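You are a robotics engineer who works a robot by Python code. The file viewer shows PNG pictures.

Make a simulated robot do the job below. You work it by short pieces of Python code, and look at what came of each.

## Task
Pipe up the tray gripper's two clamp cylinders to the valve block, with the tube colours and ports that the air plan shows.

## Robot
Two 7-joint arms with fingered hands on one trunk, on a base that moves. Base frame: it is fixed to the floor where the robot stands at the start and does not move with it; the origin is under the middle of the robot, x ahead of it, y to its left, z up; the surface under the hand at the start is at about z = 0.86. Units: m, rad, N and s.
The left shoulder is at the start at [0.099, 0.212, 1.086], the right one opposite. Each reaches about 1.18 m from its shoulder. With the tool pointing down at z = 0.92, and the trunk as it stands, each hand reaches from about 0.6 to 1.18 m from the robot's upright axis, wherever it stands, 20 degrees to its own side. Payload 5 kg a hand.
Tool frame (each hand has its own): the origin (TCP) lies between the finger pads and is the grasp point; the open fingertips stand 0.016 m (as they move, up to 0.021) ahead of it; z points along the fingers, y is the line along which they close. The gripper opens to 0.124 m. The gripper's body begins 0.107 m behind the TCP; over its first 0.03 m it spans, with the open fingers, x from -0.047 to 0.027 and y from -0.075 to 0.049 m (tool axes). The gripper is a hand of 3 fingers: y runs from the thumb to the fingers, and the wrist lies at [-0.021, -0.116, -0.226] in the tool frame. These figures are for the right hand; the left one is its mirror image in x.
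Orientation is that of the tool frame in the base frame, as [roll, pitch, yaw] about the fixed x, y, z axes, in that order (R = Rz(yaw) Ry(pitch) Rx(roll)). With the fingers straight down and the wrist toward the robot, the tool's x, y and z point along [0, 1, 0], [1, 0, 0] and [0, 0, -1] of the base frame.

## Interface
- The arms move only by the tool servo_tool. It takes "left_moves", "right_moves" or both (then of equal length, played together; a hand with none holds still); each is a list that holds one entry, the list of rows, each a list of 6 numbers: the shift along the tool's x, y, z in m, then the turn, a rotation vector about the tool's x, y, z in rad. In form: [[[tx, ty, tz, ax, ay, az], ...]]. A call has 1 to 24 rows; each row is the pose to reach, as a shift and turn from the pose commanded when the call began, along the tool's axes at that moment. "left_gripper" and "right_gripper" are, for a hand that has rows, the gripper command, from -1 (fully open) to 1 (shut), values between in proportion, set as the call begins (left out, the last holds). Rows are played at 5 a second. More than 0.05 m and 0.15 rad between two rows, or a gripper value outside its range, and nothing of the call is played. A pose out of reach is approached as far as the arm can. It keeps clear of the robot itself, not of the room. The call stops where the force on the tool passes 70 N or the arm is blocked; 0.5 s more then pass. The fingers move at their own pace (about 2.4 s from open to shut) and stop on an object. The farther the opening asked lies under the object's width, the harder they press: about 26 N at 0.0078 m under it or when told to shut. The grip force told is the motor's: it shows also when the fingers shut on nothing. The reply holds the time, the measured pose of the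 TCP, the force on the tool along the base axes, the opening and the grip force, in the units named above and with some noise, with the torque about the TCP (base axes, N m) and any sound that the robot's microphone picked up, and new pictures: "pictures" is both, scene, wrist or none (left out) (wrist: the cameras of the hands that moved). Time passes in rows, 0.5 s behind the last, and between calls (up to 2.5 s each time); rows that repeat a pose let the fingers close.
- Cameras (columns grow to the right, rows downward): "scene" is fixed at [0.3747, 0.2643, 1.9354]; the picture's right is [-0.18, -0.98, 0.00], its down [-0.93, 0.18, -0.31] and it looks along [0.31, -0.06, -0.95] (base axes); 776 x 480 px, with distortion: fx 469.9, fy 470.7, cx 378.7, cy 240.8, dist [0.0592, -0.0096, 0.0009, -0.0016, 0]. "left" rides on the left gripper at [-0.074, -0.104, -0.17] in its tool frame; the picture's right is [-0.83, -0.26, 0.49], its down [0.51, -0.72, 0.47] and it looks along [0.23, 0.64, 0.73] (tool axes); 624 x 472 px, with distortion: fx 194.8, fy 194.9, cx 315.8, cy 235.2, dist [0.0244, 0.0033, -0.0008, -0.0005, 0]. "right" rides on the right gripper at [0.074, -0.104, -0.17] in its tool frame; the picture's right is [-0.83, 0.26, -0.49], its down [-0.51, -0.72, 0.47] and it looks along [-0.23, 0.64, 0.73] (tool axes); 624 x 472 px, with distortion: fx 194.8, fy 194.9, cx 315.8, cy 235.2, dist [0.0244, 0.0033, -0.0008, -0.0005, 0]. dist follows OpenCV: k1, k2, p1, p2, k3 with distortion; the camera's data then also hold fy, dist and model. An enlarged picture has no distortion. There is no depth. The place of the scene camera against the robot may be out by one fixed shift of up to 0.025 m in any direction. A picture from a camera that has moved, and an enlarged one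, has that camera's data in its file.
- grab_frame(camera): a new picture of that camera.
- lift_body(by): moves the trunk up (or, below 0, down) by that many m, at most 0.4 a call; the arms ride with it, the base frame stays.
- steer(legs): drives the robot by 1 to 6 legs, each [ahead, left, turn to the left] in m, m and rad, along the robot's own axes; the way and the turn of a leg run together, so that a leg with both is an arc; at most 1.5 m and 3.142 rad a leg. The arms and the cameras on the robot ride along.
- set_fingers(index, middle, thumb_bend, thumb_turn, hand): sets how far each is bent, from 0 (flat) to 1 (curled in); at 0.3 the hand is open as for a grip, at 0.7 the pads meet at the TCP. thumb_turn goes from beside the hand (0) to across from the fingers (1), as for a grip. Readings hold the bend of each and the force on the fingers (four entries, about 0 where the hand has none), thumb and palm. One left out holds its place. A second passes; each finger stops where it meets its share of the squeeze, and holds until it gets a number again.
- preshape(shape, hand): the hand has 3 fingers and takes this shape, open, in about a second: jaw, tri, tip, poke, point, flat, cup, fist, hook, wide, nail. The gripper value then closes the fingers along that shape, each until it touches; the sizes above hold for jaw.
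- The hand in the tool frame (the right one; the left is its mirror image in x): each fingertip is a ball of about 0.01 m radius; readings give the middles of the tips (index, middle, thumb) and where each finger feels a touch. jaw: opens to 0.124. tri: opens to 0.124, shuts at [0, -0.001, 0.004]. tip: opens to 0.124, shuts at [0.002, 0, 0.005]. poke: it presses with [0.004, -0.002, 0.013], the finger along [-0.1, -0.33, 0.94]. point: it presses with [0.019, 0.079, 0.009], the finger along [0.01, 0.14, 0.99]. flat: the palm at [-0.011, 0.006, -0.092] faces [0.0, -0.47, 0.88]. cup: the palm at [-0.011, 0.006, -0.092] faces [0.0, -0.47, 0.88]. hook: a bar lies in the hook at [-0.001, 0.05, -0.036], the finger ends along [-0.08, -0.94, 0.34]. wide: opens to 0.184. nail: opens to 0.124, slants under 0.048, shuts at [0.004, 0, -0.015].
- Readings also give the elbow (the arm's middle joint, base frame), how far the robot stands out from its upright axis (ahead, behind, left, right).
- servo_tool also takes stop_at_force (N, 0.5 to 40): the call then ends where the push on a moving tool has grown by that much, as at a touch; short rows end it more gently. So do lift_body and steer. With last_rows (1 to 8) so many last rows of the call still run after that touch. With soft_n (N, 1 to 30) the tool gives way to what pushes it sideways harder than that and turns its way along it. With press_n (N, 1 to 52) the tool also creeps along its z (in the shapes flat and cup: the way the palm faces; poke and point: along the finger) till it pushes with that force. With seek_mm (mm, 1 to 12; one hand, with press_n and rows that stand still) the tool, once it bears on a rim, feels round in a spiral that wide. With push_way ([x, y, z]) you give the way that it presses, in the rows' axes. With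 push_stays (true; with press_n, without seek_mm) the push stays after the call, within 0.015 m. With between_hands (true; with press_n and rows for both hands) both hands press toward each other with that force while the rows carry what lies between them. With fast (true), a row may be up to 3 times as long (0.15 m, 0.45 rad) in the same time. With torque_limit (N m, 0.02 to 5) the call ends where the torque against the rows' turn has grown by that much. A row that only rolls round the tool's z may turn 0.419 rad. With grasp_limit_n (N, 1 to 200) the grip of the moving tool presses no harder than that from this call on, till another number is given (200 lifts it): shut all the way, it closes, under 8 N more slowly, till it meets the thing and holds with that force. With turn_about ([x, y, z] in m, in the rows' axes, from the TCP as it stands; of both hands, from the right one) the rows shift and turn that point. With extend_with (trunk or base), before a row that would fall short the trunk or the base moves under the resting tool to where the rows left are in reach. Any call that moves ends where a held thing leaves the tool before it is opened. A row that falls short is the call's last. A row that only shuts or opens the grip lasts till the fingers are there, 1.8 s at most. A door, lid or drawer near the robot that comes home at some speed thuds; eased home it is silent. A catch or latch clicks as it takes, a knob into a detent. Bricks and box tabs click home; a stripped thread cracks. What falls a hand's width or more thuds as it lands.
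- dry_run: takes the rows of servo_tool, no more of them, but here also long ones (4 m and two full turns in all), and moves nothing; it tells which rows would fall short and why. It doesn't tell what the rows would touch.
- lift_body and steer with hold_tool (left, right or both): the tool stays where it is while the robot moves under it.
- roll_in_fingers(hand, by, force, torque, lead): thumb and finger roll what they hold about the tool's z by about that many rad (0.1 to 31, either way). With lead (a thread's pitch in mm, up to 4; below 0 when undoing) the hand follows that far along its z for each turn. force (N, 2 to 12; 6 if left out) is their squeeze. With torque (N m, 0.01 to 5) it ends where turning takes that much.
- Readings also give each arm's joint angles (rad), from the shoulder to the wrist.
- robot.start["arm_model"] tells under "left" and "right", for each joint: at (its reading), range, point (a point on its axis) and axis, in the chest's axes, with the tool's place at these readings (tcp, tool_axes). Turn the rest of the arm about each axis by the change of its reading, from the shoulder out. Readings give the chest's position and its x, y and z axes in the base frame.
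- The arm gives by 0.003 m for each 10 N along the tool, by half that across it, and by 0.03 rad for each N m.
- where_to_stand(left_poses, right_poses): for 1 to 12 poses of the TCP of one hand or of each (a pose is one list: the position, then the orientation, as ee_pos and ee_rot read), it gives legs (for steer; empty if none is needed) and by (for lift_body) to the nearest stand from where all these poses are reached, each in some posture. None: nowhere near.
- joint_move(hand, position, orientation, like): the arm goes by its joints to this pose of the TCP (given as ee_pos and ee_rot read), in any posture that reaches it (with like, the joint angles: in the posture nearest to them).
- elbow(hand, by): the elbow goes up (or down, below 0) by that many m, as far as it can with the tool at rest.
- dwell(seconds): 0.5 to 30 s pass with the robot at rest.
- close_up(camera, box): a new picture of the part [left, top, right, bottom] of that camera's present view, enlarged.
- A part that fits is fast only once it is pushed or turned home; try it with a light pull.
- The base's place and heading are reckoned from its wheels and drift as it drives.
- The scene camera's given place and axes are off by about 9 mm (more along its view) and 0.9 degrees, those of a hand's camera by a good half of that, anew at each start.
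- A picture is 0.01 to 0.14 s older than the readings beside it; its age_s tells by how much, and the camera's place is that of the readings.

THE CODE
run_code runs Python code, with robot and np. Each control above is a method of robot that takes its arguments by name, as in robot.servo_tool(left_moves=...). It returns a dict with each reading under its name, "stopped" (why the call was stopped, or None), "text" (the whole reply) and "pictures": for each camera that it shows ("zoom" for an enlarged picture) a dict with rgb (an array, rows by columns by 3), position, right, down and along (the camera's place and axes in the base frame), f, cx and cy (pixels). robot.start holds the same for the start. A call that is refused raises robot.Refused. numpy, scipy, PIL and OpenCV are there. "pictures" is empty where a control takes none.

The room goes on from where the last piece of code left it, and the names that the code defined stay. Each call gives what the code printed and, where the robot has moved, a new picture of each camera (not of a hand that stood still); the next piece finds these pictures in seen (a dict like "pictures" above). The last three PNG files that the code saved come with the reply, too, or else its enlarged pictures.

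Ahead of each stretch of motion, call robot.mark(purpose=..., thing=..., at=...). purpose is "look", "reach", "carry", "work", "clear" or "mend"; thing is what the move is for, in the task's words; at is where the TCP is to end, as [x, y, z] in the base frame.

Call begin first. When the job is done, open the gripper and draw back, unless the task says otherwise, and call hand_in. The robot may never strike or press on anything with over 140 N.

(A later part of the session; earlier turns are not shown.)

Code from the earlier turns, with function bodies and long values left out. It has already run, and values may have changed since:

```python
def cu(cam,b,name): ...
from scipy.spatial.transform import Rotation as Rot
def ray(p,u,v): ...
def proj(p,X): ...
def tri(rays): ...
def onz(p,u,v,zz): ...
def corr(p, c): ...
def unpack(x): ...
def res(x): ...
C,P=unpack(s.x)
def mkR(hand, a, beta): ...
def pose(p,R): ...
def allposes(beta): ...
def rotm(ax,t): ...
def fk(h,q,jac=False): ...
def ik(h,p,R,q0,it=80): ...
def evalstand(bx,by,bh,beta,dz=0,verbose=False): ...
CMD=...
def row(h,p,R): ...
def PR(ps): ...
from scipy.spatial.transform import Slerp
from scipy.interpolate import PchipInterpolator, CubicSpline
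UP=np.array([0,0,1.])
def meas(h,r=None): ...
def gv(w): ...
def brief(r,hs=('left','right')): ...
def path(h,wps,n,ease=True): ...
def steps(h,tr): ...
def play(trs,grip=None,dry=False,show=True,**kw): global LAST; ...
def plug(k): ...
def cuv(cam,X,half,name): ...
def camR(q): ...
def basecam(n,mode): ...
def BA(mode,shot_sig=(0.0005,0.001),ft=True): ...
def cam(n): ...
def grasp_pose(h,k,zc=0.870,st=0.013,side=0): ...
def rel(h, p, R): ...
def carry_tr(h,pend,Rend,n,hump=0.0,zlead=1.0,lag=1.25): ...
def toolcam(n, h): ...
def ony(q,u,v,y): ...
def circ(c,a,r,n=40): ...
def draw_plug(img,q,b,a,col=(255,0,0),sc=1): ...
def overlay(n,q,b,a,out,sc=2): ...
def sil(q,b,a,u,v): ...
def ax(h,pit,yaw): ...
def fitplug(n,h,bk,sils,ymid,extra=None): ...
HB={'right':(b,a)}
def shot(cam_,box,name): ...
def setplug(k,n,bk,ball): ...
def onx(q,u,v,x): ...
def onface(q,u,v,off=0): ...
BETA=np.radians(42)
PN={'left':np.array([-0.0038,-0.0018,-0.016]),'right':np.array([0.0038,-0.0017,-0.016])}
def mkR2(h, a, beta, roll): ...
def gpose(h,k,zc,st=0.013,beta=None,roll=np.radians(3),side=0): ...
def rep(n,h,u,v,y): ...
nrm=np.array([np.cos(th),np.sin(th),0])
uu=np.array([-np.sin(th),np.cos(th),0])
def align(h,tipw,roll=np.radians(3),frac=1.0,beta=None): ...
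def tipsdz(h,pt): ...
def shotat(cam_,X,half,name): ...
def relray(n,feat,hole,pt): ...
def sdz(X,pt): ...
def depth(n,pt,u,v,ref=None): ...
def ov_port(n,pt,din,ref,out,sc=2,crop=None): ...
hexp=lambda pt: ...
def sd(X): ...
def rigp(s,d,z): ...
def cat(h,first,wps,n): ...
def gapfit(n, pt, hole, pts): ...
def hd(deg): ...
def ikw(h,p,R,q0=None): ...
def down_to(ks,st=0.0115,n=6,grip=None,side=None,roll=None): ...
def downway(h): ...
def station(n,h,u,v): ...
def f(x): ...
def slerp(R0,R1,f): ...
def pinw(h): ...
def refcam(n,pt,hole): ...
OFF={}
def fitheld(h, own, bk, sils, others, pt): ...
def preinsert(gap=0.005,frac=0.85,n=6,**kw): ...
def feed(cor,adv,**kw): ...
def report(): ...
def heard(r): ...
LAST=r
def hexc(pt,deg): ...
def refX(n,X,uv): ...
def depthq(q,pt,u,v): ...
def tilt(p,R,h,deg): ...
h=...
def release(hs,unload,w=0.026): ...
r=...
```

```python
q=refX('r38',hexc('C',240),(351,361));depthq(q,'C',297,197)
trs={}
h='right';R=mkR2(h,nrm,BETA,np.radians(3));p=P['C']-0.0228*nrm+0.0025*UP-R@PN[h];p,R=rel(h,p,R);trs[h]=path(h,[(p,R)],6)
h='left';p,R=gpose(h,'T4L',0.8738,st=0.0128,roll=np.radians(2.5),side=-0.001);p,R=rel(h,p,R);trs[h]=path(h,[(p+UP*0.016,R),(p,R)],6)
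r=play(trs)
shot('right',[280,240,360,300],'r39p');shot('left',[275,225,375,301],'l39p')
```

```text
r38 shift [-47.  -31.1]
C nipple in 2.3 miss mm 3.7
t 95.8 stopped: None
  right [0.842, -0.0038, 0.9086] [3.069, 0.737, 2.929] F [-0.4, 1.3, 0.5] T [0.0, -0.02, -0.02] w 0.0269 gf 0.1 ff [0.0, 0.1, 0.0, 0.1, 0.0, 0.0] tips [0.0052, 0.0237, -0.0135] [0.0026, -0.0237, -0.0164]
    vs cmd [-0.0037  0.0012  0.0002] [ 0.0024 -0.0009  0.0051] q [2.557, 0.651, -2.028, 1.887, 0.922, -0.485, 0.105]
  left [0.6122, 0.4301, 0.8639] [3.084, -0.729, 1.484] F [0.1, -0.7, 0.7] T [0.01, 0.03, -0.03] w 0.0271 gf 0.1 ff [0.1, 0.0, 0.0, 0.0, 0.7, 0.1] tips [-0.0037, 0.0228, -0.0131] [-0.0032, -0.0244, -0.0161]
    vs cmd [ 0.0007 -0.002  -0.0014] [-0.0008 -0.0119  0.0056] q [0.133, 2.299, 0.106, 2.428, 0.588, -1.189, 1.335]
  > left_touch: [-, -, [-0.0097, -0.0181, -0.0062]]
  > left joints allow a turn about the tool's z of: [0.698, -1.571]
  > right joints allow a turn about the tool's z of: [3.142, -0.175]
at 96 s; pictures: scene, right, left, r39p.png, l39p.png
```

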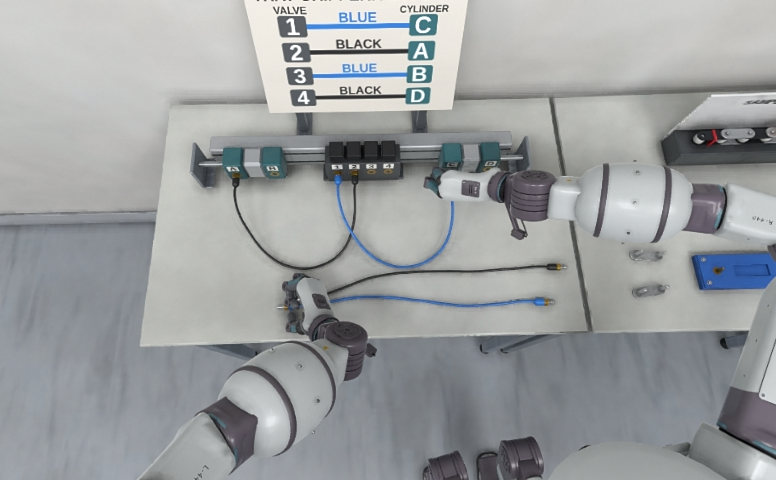

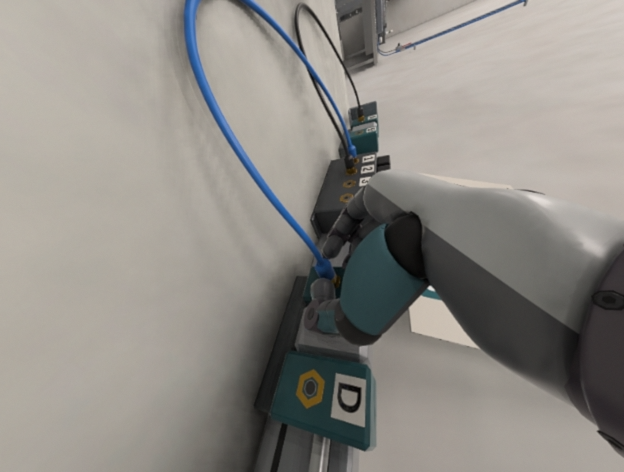

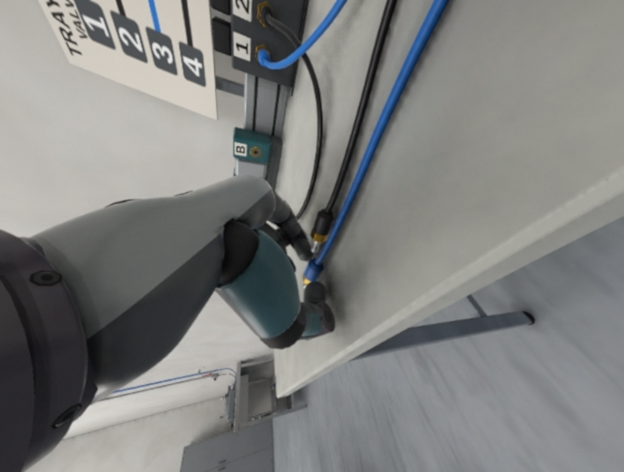

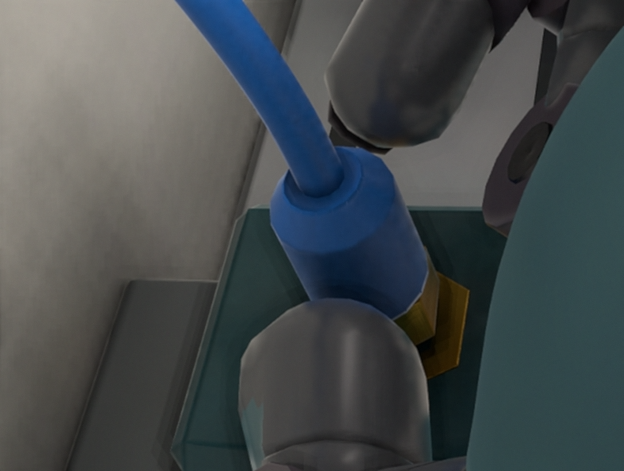

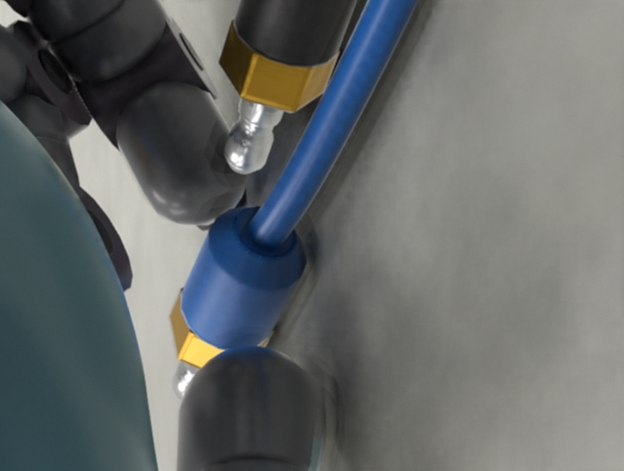

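```python
rep('r39p','right',318,180,-0.001)
h='right';PT={'right':'C'}
robot.mark(purpose='work',thing='blue tube plug, pressed home in port C',at=list(map(float,CMD[h][0]+0.005*nrm)))
r=play({h:[(CMD[h][0]+0.0015*nrm+0.0005*uu,CMD[h][1])]*7},grip={h:1},grasp_limit_n=22)
shot('right',[280,240,360,300],'r40p')
```

```text
r39p bk [ 0.0132 -0.001  -0.0195] station 0.01 below pinch 0.0028
t 97.7 stopped: None
  right [0.8456, -0.0057, 0.91] [3.068, 0.735, 2.925] F [2.8, -0.6, 1.9] T [-0.02, 0.04, -0.1] w 0.0082 gf 22.2 ff [17.7, 0.1, 0.1, 0.0, 17.8, 0.0] tips [0.0068, 0.0128, -0.0145] [0.0026, -0.0179, -0.0159]
    vs cmd [-0.0017 -0.001   0.0016] [0.0035 0.0009 0.0017] q [2.559, 0.649, -2.03, 1.88, 0.929, -0.482, 0.099]
  > left_mean force: [0.16, -0.18, 0.48]
  > left_touch: [-, -, [-0.01, -0.0168, -0.0057]]
  > right_mean force: [0.7, -0.07, 0.71]
  > right_touch: [[0.0044, 0.0055, -0.0087], -, [-0.0002, -0.0106, -0.009]]
  > right joints allow a turn about the tool's z of: [3.142, -0.175]
at 98 s; pictures: scene, right, r40p.png
```

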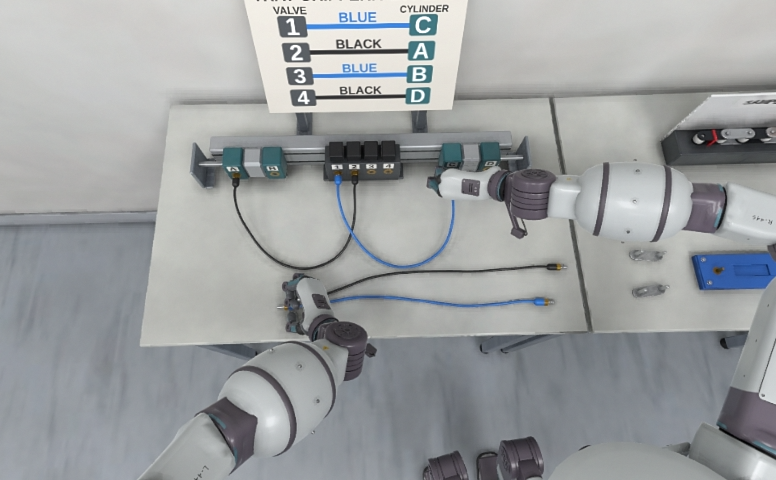

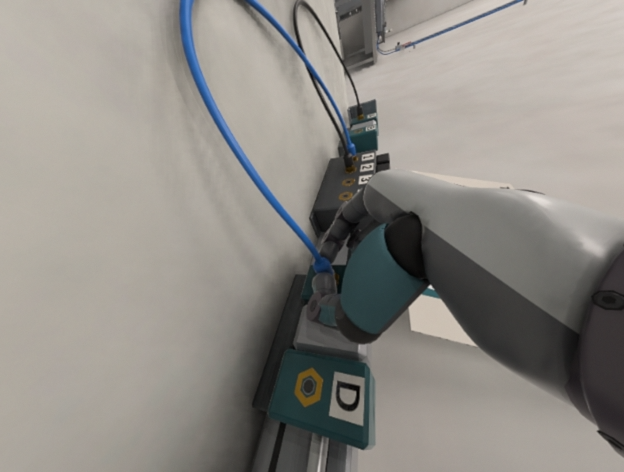

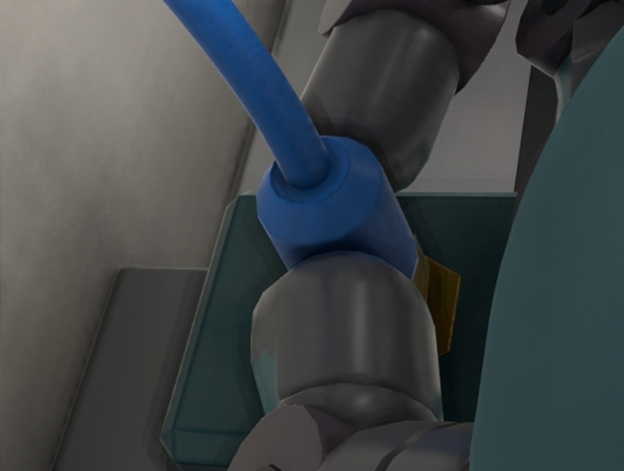

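```python
def report():
    for h,pt in PT.items():
        p,R=meas(h);Fv=np.array(LAST.get(h+'_mean force',LAST[h+'_ft_force']))
        print(h,'F s,d,z',np.round([Fv@uu,Fv@nrm,Fv[2]],1),'tips',[sdz(p+R@np.array(t),pt) for t in (LAST[h+'_fingertips'][0],LAST[h+'_fingertips'][2])],LAST[h+'_finger forces'])
report()
r=play({h:[(CMD[h][0]+nrm*d+0.0003*UP,CMD[h][1]) for d in(0.003,0.006,0.0085,0.0105,0.012,0.012,0.012)]},stop_at_force=22);report()
shot('right',[280,240,360,300],'r41p')
```

```text
right F s,d,z [0.  0.7 0.7] tips [array([ 13.5, -21.6,   1.7]), array([-17.4, -19.4,   3.9])] [17.7, 0.1, 0.1, 0.0, 17.8, 0.0]
t 99.3 stopped: None
  right [0.8516, -0.0049, 0.9095] [3.069, 0.734, 2.929] F [-18.9, -1.1, -0.1] T [-0.02, -0.08, -0.08] w 0.0096 gf 22.0 ff [21.6, 0.0, 0.1, 0.1, 25.2, 0.0] tips [0.0086, 0.0128, -0.0154] [0.0048, -0.0175, -0.0173]
    vs cmd [-0.0075  0.0018  0.0008] [0.003  0.002  0.0051] q [2.56, 0.639, -2.037, 1.857, 0.953, -0.464, 0.077]
  > left_mean force: [0.4, 0.16, -0.05]
  > right_mean force: [-17.81, -0.58, -0.3]
  > right_touch: [[0.004, 0.0059, -0.0091], -, [0.0016, -0.0103, -0.009]]
  > right joints allow a turn about the tool's z of: [2.269, -0.175]
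  > heard: snap
right F s,d,z [ -3.5 -17.5  -0.3] tips [array([ 15.3, -17.8,   0.7]), array([-15.2, -16.1,   3. ])] [21.6, 0.0, 0.1, 0.1, 25.2, 0.0]
at 99 s; pictures: scene, right, r41p.png
```

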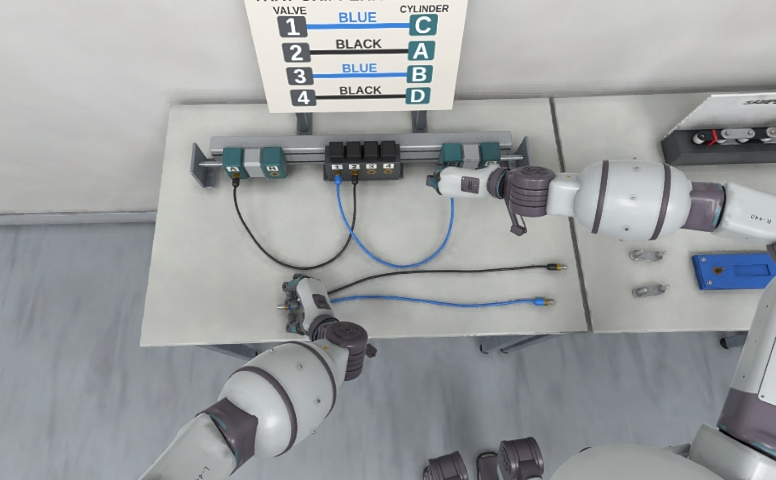

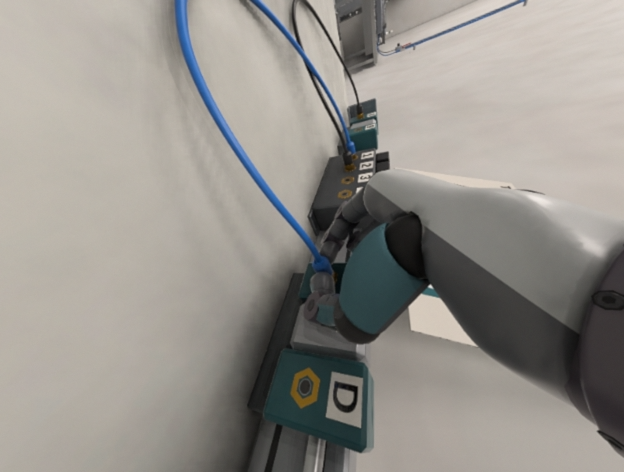

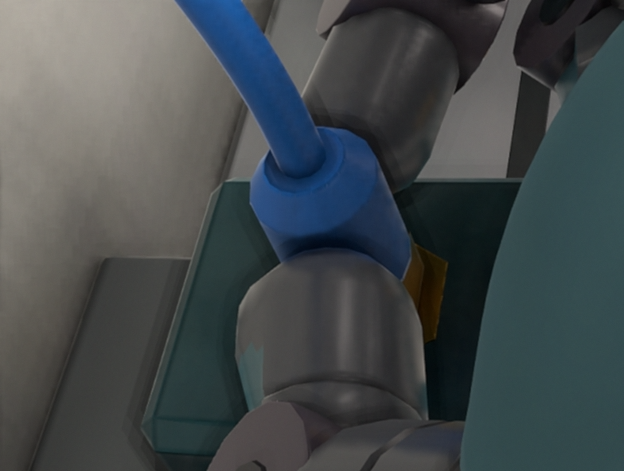

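```python
r=play({h:[(CMD[h][0]-nrm*0.0175*f,CMD[h][1]) for f in(0.35,0.7,0.9,1,1,1)]},grasp_limit_n=26);report()
shot('right',[280,240,360,300],'r42p')
```

```text
t 101.0 stopped: None
  right [0.8465, -0.006, 0.9082] [3.07, 0.733, 2.923] F [12.0, -3.1, 1.4] T [0.02, 0.09, -0.07] w 0.0052 gf 25.9 ff [22.7, 0.0, 0.0, 0.1, 24.3, 0.1] tips [0.0089, 0.0106, -0.0141] [0.0005, -0.0188, -0.0164]
    vs cmd [ 0.0047 -0.0022 -0.0005] [ 0.0025  0.0031 -0.0016] q [2.569, 0.648, -2.035, 1.883, 0.929, -0.485, 0.108]
  > left_mean force: [-0.35, 0.34, 1.21]
  > left_touch: [-, -, [-0.01, -0.0171, -0.0061]]
  > right_mean force: [12.82, -3.56, 2.12]
  > right_touch: [[0.0069, 0.005, -0.0121], -, [-0.0017, -0.0107, -0.0099]]
  > right joints allow a turn about the tool's z of: [3.142, -0.175]
right F s,d,z [-1.4 13.2  2.1] tips [array([ 11.3, -21.9,  -1.9]), array([-18.5, -17.3,   3.9])] [22.7, 0.0, 0.0, 0.1, 24.3, 0.1]
at 101 s; pictures: scene, right, r42p.png
```

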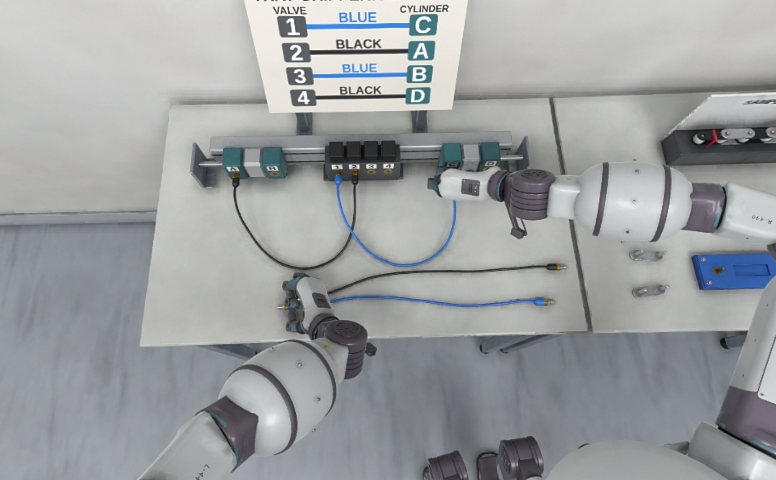

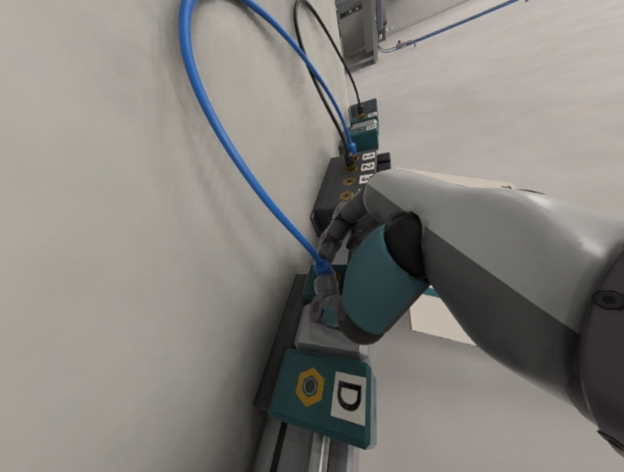

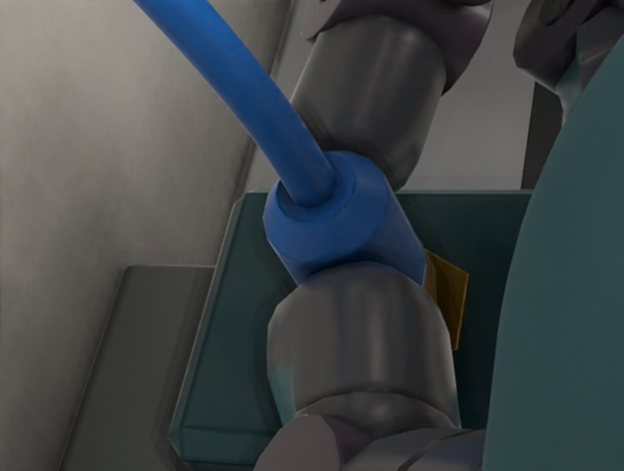

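```python
robot.mark(purpose='clear',thing='blue tube plug in C',at=list(map(float,CMD['right'][0]-0.02*nrm+0.04*UP)))
r=release(('right',),{'right':0.0055},w=0.028)
h='right'
p,R=gpose(h,'T4R',0.90,st=0.0105,roll=np.radians(2.5))
tr=path(h,[((CMD[h][0]+p)/2+UP*0.025,slerp(CMD[h][1],R,0.5)),(p,R)],17)
play({h:tr},dry=True)
robot.mark(purpose='reach',thing='second blue tube, right plug',at=list(map(float,p-0.03*UP)))
r=play({h:tr})
if not r['stopped']:
    p,R=gpose(h,'T4R',0.8738,st=0.0105,roll=np.radians(2.5));p,R=rel(h,p,R)
    r=play({h:path(h,[(p,R)],5)})
shot('right',[260,240,360,316],'r43p');shot('scene',[427,156,475,186],'s43')
```

```text
release []
{'right': array([0.026, 0.121])}
every row is in reach
right fingertips at the last pose, as now bent (base frame): [[0.536, -0.144, 0.899], [0.51, -0.122, 0.942], [0.488, -0.133, 0.9]]
t 106.8 stopped: None
  right [0.5091, -0.1516, 0.8911] [3.085, 0.737, 1.318] F [-0.1, 1.0, 0.0] T [0.0, 0.0, -0.02] w 0.0298 gf 0.2 ff [0.1, 0.0, 0.0, 0.1, 0.0, 0.0] tips [0.0052, 0.0246, -0.0141] [0.0029, -0.0245, -0.018]
    vs cmd [-0.0015 -0.0003  0.0004] [-0.0043  0.0027  0.0005] q [2.744, 0.377, -2.101, 2.438, 1.401, -1.929, 1.894]
  > left_touch: [-, -, [-0.0098, -0.018, -0.006]]
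  > right joints allow a turn about the tool's z of: [1.222, -4.712]
t 108.3 stopped: None
  right [0.5111, -0.1515, 0.8639] [3.076, 0.727, 1.314] F [0.4, -0.7, 0.4] T [-0.02, 0.02, -0.01] w 0.0298 gf 0.1 ff [0.1, 0.0, 0.1, 0.0, 0.0, 0.0] tips [0.0052, 0.0246, -0.0141] [0.0029, -0.0245, -0.018]
    vs cmd [-0.001  -0.0006 -0.0003] [-0.0006 -0.0036  0.0029] q [2.695, 0.363, -2.135, 2.433, 1.349, -1.923, 1.936]
  > left_touch: [-, -, [-0.0101, -0.0167, -0.0063]]
  > right joints allow a turn about the tool's z of: [1.222, -4.712]
at 108 s; pictures: scene, right, r43p.png, s43.png
```

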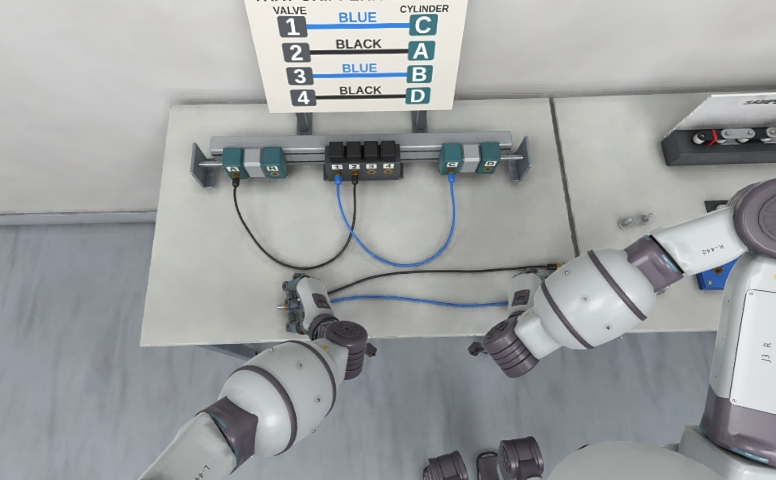

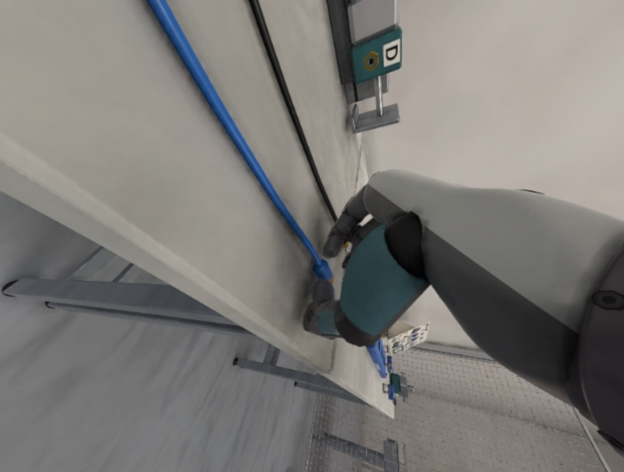

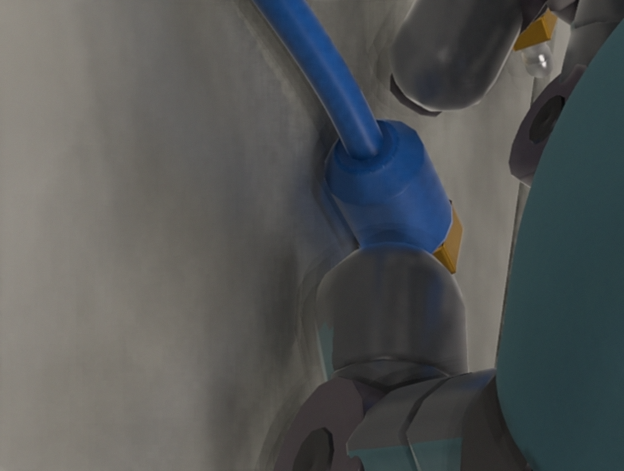

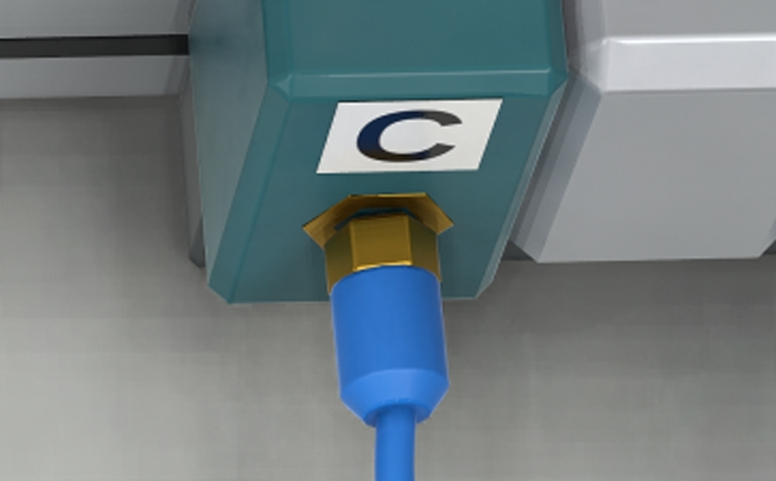

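```python
station('r43p','right',363,150);station('l39p','left',268,231)
robot.mark(purpose='reach',thing='second blue tube, both plugs',at=list(map(float,CMD['right'][0])))
trs={h:[CMD[h]]*2 for h in('right',)}
r=play(trs,press_n=3,push_way=downway('right'),show=False);print(r['right_ee_pos'],r['right_ft_force'],r['right_finger forces'])
trs={h:[CMD[h]]*5 for h in CMD}
r=play(trs,grip={'left':1,'right':1},press_n=3,grasp_limit_n=5)
shot('left',[275,240,355,300],'l44p');shot('right',[280,240,360,300],'r44p')
```

```text
r43p bk [ 0.0157 -0.0043 -0.0204] station 0.0116 below pinch 0.0045
l39p bk [-0.017  -0.0006 -0.0214] station 0.0147 below pinch 0.0038
[0.5106, -0.1504, 0.863] [0.0, 0.5, 0.5] [0.0, 0.0, 0.1, 0.1, 0.0, 0.1]
t 111.8 stopped: None
  left [0.6131, 0.4296, 0.8641] [3.089, -0.728, 1.478] F [0.3, 1.5, 3.7] T [-0.05, -0.03, 0.03] w 0.0102 gf 4.5 ff [7.4, 0.1, 0.0, 0.1, 4.4, 0.0] tips [-0.0062, 0.0142, -0.0139] [-0.0025, -0.0183, -0.0176]
    vs cmd [ 0.0016 -0.0025 -0.0012] [-0.0015 -0.0081  0.0029] q [0.14, 2.3, 0.106, 2.426, 0.599, -1.183, 1.325]
  right [0.5104, -0.1502, 0.8634] [3.075, 0.725, 1.312] F [0.3, -1.4, 4.8] T [0.04, -0.04, -0.02] w 0.0091 gf 5.4 ff [8.2, 0.0, 0.0, 0.0, 4.9, 0.0] tips [0.006, 0.0127, -0.0133] [0.003, -0.0176, -0.0156]
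    vs cmd [-0.0002  0.0002  0.0004] [ 0.0017 -0.0012 -0.0013] q [2.693, 0.361, -2.135, 2.435, 1.347, -1.923, 1.939]
  > left_mean force: [0.13, -0.4, 4.07]
  > left_touch: [[-0.0073, 0.0064, -0.008], -, [-0.0024, -0.0099, -0.0136]]
  > right_mean force: [0.68, -0.18, 4.68]
  > right_touch: [[0.008, 0.0069, -0.0098], -, [0.004, -0.0093, -0.0128]]
  > left joints allow a turn about the tool's z of: [0.698, -1.571]
  > right joints allow a turn about the tool's z of: [1.222, -4.712]
at 112 s; pictures: scene, right, left, l44p.png, r44p.png
```

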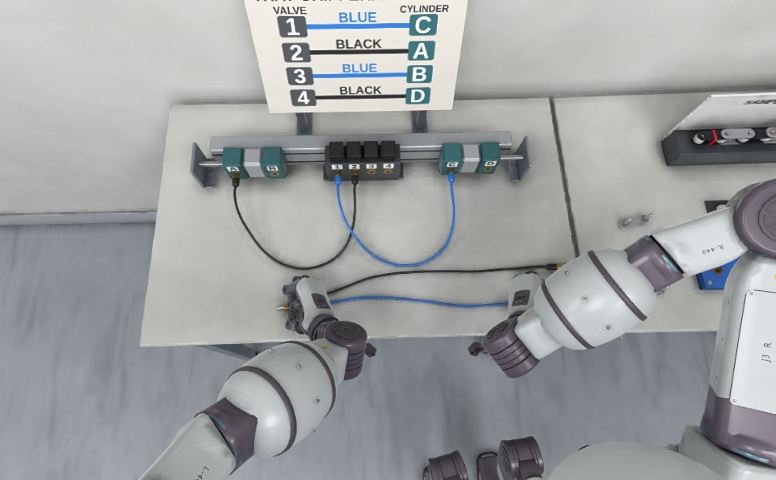

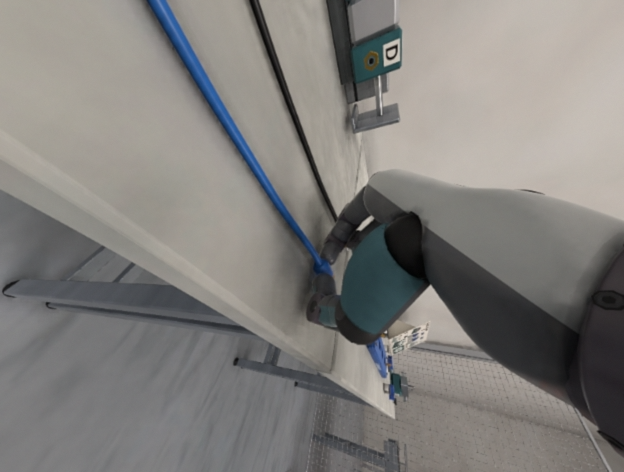

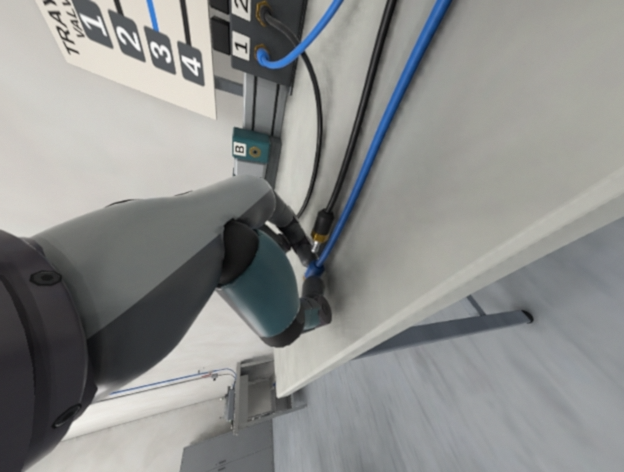

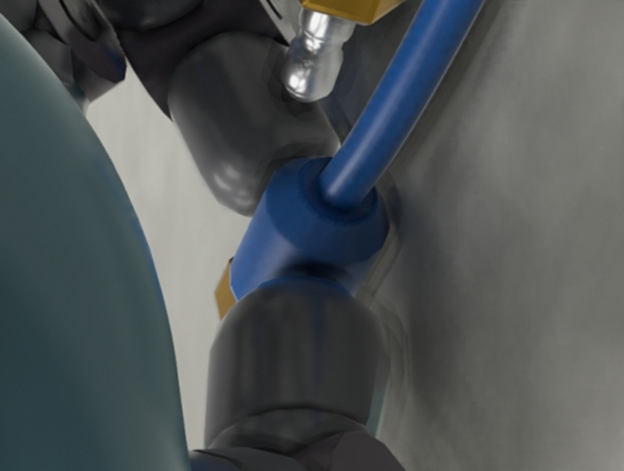

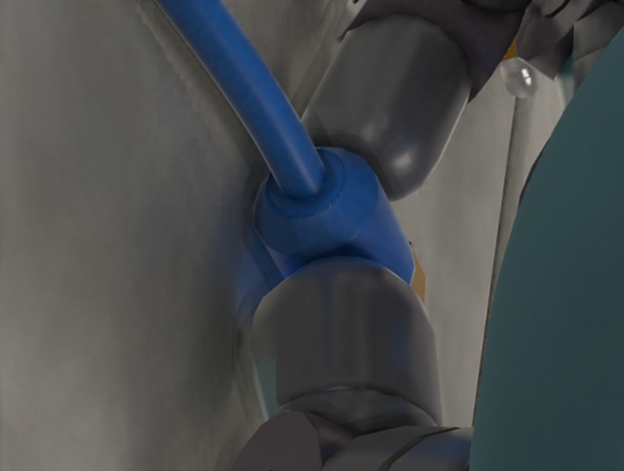

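```python
def sync_path(h,wps,ts,n):
    # waypoints (pinch point, R) at shared times ts
    p0,R0=CMD[h];ps=[p0+R0@PN[h]]+[w[0] for w in wps];Rs=[R0]+[w[1] for w in wps];t=np.r_[0,ts]
    s=np.arange(1,n+1)/n;s=np.clip(0.55*s+0.45*(3*s**2-2*s**3),0,1)
    pp=PchipInterpolator(t,np.array(ps))(s);RR=Slerp(t,Rot.from_matrix(np.array(Rs)))(s).as_matrix()
    return [(p-R@PN[h],R) for p,R in zip(pp,RR)]
ROLL={'left':np.radians(3),'right':np.radians(24)};PT={'left':'B','right':'3'}
W={'left':[(0.168,-0.302,0.955),(0.19,-0.19,1.015),(0.21,-0.078,0.985),(0.21,-0.058,0.93)],
   'right':[(-0.37,-0.305,0.955),(-0.18,-0.19,1.015),(-0.025,-0.078,0.985),(-0.02,-0.058,0.93)]}
trs={}
for h in W:
    R0=CMD[h][1];R2=mkR2(h,nrm,BETA,ROLL[h])
    trs[h]=sync_path(h,[(rigp(*w),slerp(R0,R2,f)) for w,f in zip(W[h],(0.1,0.58,0.97,1))],[0.2,0.52,0.84,1],24)
play(trs,dry=True)
print([round(float(np.linalg.norm((a[0]+a[1]@PN['left'])-(b[0]+b[1]@PN['right']))),3) for a,b in zip(trs['left'],trs['right'])],np.linalg.norm(pinw('left')-pinw('right')))
print([round(float((a[0]+a[1]@PN['left'])[2]),3) for a in trs['left']])
```

```text
{'left': array([0.025, 0.123]), 'right': array([0.045, 0.126])}
every row is in reach
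left fingertips at the last pose, as now bent (base frame): [[0.862, 0.402, 0.926], [0.843, 0.426, 0.977], [0.867, 0.433, 0.928]]
right fingertips at the last pose, as now bent (base frame): [[0.83, 0.202, 0.93], [0.802, 0.169, 0.972], [0.825, 0.173, 0.921]]
[0.561, 0.559, 0.555, 0.55, 0.544, 0.536, 0.523, 0.501, 0.473, 0.441, 0.409, 0.38, 0.355, 0.327, 0.3, 0.275, 0.254, 0.241, 0.235, 0.234, 0.233, 0.232, 0.231, 0.23] 0.5617092060208859
[0.886, 0.9, 0.915, 0.93, 0.945, 0.957, 0.969, 0.981, 0.993, 1.003, 1.011, 1.015, 1.015, 1.013, 1.009, 1.004, 0.998, 0.992, 0.986, 0.977, 0.966, 0.953, 0.941, 0.93]
at 112 s; pictures: scene
```

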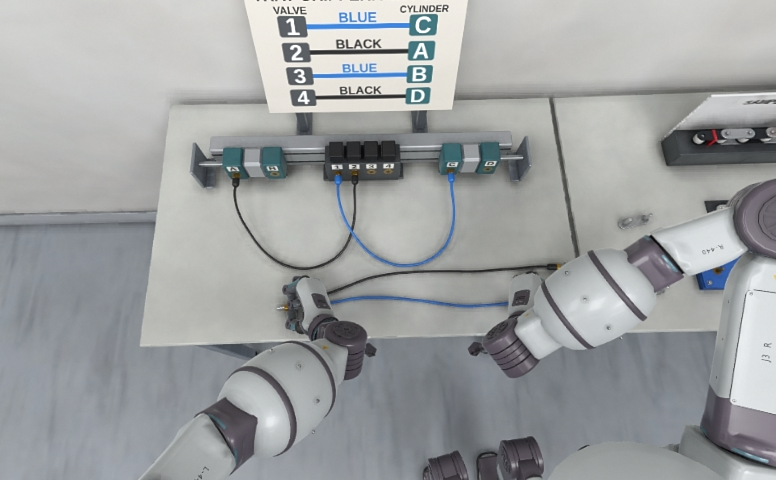

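```python
robot.mark(purpose='carry',thing='second blue tube to cylinder port B and valve port 3',at=list(map(float,P['3']-0.02*nrm)))
r=play({h:[(CMD[h][0]+UP*d,CMD[h][1]) for d in(0.004,0.011,0.02,0.03)] for h in W},grasp_limit_n=18,show=False)
print(heard(r),[r[h+'_finger forces'] for h in W])
if not r['stopped']:
    trs={}
    for h in W:
        R0=CMD[h][1];R2=mkR2(h,nrm,BETA,ROLL[h])
        trs[h]=sync_path(h,[(rigp(*w),slerp(R0,R2,f)) for w,f in zip(W[h],(0.1,0.58,0.97,1))],[0.15,0.5,0.85,1],24)
    print({h:steps(h,trs[h]) for h in W})
    r=play(trs)
    shot('left',[275,240,355,300],'l45p');shot('right',[280,240,360,300],'r45p');shot('scene',[225,150,405,262],'s45')
```

```text
[] [[7.0, 0.0, 0.1, 0.0, 7.0, 0.0], [9.6, 0.0, 0.1, 0.0, 8.9, 0.0]]
{'left': (np.float64(0.02246546532637596), np.float64(0.1125733536851917)), 'right': (np.float64(0.04048854278648279), np.float64(0.11525147842778882))}
t 118.5 stopped: None
  left [0.8777, 0.4131, 0.9192] [3.071, -0.737, -0.121] F [-0.5, 0.6, -1.7] T [-0.02, -0.05, -0.03] w 0.0096 gf 8.1 ff [6.5, 0.0, 0.1, 0.1, 6.5, 0.1] tips [-0.0059, 0.0124, -0.0145] [-0.0026, -0.0188, -0.016]
    vs cmd [-0.0002  0.0017 -0.0016] [-0.0008 -0.0051 -0.0008] q [-0.166, 2.354, 0.216, 1.4, 0.389, 0.84, 0.415]
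  right [0.8423, 0.1915, 0.9183] [2.601, 0.648, 2.617] F [0.7, -0.1, 0.2] T [-0.02, -0.03, 0.04] w 0.0076 gf 7.8 ff [8.3, 0.0, 0.1, 0.0, 8.6, 0.1] tips [0.0064, 0.012, -0.0142] [0.0028, -0.0194, -0.0162]
    vs cmd [ 0.0014 -0.0007 -0.0039] [ 0.0054  0.0081 -0.0056] q [2.306, 0.431, -1.784, 1.794, 0.333, -0.538, 0.738]
  > left_touch: [[-0.0027, 0.0064, -0.0102], -, [-0.0022, -0.01, -0.0103]]
  > right_touch: [[0.0032, 0.0047, -0.0095], -, [0.0008, -0.0101, -0.0104]]
  > left joints allow a turn about the tool's z of: [3.84, -1.047]
  > right joints allow a turn about the tool's z of: [2.793, -2.793]
at 119 s; pictures: scene, right, left, l45p.png, r45p.png, s45.png
```

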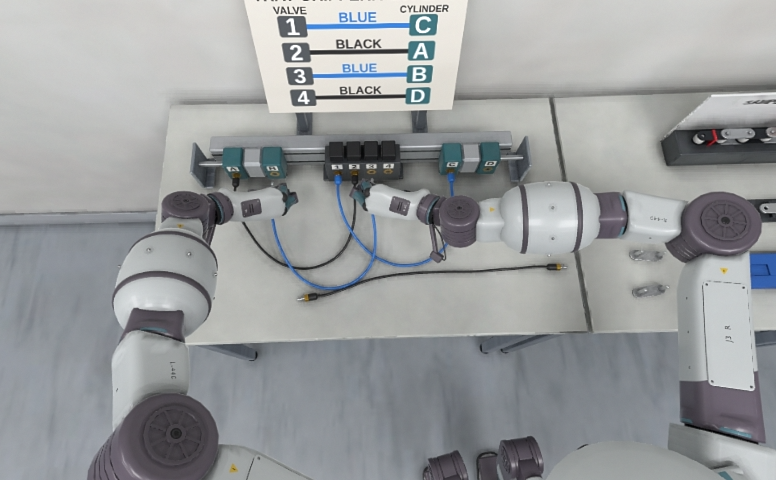

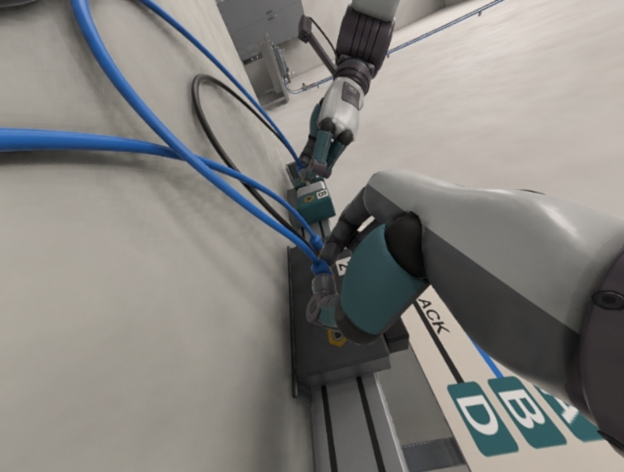

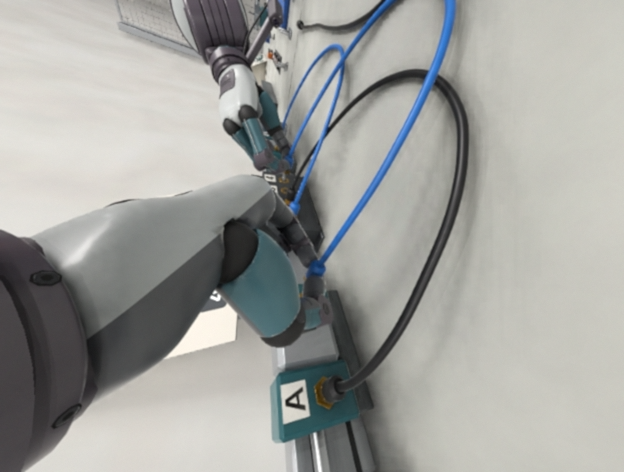

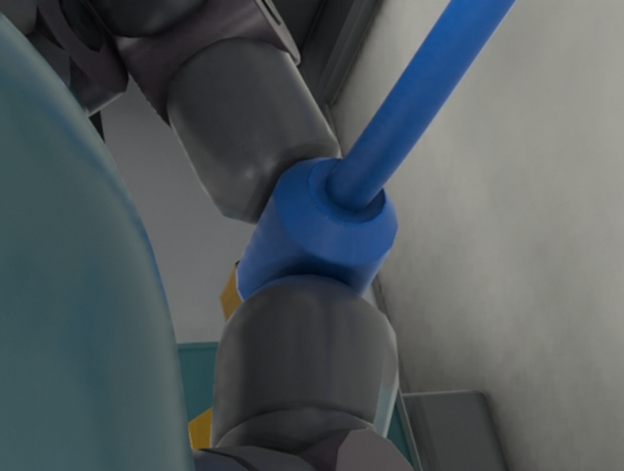

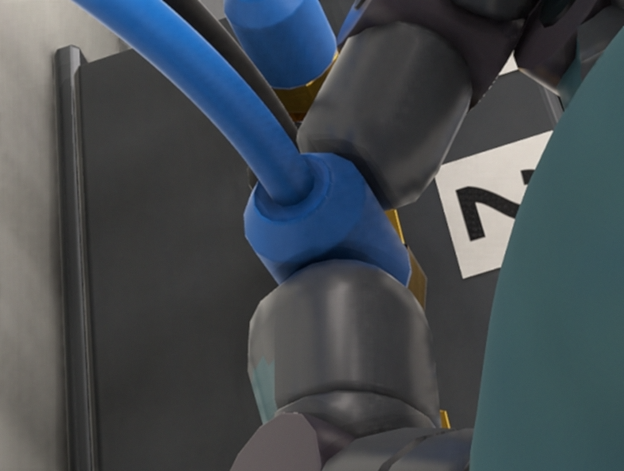

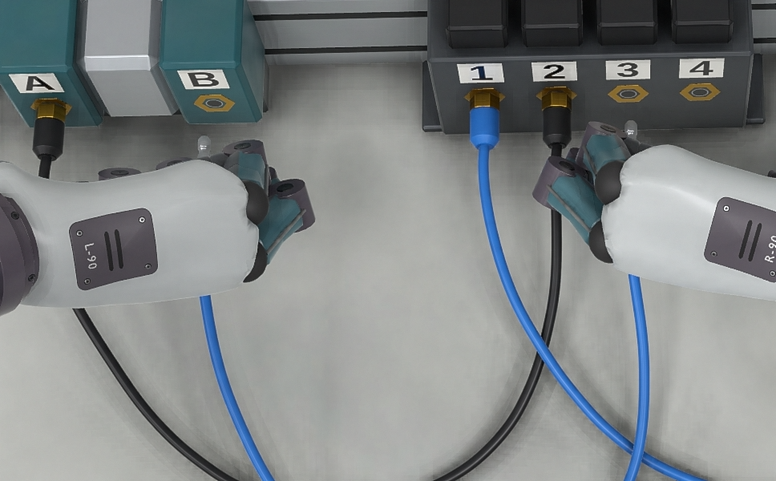

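```python
shotat('left',pinw('right')+0.025*nrm,34,'l45o');shotat('right',pinw('left')+0.025*nrm,34,'r45o')
```

```text
at 119 s; pictures: l45o.png, r45o.png
```

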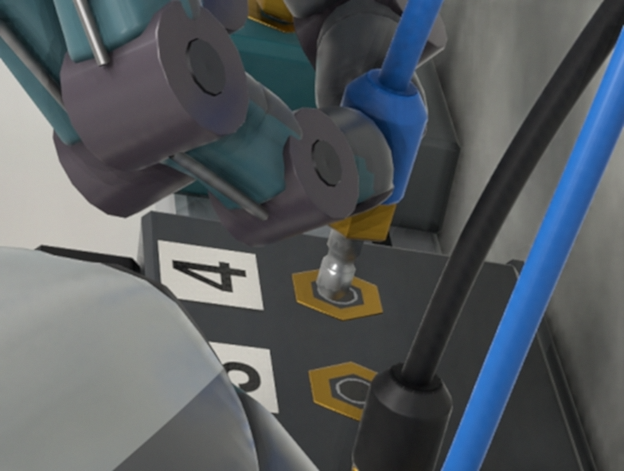

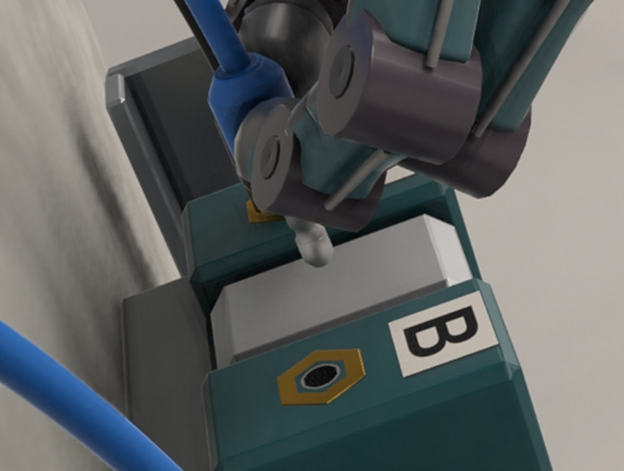

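```python
sB=refcam('s45','B',(214,104));s3=refcam('s45','3',(628,94));rB=refcam('r45o','B',(321,376));l3=refcam('l45o','3',(356,391))
fitheld('left','l45p',(353,193),[(272,192),(240,260),(391,250),(364,293)],[(rB,'bk',235,66,3),(rB,'ball',315,247,2),(sB,'ball',204,145,0.8)],'B')
fitheld('right','r45p',(288,187),[(252,248),(277,283),(367,181),(406,250)],[(l3,'bk',394,84,3),(l3,'ball',335,280,2),(s3,'ball',632,129,0.8)],'3')
```

```text
s45 shift [-0.1 -0.7]
  s45 shift [-0.1 -0.1]
  r45o shift [ 0.2 -6.3]
  l45o shift [ 1.9 -1.4]
left bk [-0.0179 -0.0032 -0.0206] pitch,yaw [39.2  0.3] station 0.0139 below 0.0045 off [ 0.0002 -0.0001 -0.0005]
  res [-1.2 -0.6  1.3  0.  -0.1 -0.1  0.1  0.1 -0.2  0.2 -0.1 -0.4 -0.4 -0.6  0.1 -0.1  0.2 -0.5]
  tip vs port [  2.5 -24.7   9.1] axis yaw,elev [-0.2  3.1]
right bk [ 0.0166 -0.004  -0.0198] pitch,yaw [36.4  1.3] station 0.0124 below 0.0034 off [ 0.0003 -0.0004 -0.0003]
  res [ 0.7 -0.3 -0.1  0.   0.9 -0.1 -0.   0.4 -0.5  0.3 -0.3 -0.2 -0.1  0.3  0.3 -0.9 -0.5 -0.6]
  tip vs port [ -1.5 -21.2   9. ] axis yaw,elev [-1.4  5.1]
at 119 s; pictures: none, as the robot has not moved
```

```python
def preinsert(gap=0.006,frac=0.85,n=5,**kw):
    trs={}
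    for h,pt in PT.items():
        p,R=align(h,P[pt]-gap*nrm-OFF[h],roll=ROLL[h],frac=frac);p2,R=rel(h,p,R);p=p+0.6*(p2-p)
        trs[h]=path(h,[(p-0.005*nrm+UP*0.001,R),(p,R)],n)
    r=play(trs,**kw)
    for h,pt in PT.items():
        p,R=meas(h);b,a=HB[h];print(h,'predicted tip',sdz(p+OFF[h]+R@(b+0.0472*a),pt))
    return r
r=preinsert(grasp_limit_n=22)
shotat('left',P['3']-0.012*nrm,30,'l46o');shotat('right',P['B']-0.012*nrm,30,'r46o');shot('scene',[255,155,395,205],'s46')
```

```text
t 120.0 stopped: None
  left [0.8958, 0.4086, 0.9094] [3.074, -0.691, -0.123] F [0.0, 0.7, -0.7] T [0.0, -0.04, 0.03] w 0.0088 gf 9.6 ff [8.6, 0.1, 0.0, 0.1, 8.5, 0.1] tips [-0.0059, 0.0124, -0.0145] [-0.0026, -0.0188, -0.016]
    vs cmd [ 0.0002  0.0021 -0.0026] [-0.0006 -0.0053 -0.004 ] q [-0.241, 2.379, 0.271, 1.319, 0.346, 0.873, 0.49]
  right [0.8582, 0.1871, 0.9095] [2.636, 0.583, 2.666] F [0.2, -0.9, -0.5] T [0.03, -0.02, 0.01] w 0.0073 gf 9.6 ff [9.0, 0.0, 0.1, 0.1, 9.3, 0.1] tips [0.0075, 0.0129, -0.0144] [0.0028, -0.0194, -0.0162]
    vs cmd [ 0.0022 -0.0034 -0.0037] [0.0024 0.005  0.0014] q [2.335, 0.417, -1.833, 1.719, 0.442, -0.422, 0.712]
  > left_touch: [[-0.0021, 0.0061, -0.0088], -, [-0.0007, -0.0097, -0.0105]]
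  > right_touch: [[0.0032, 0.0054, -0.0091], -, [0.0025, -0.0105, -0.0103]]
  > left joints allow a turn about the tool's z of: [3.84, -1.047]
  > right joints allow a turn about the tool's z of: [2.793, -3.316]
left predicted tip [ 1.  -5.8 -1.6]
right predicted tip [-2.6 -4.2 -1.3]
at 120 s; pictures: scene, right, left, l46o.png, r46o.png, s46.png
```

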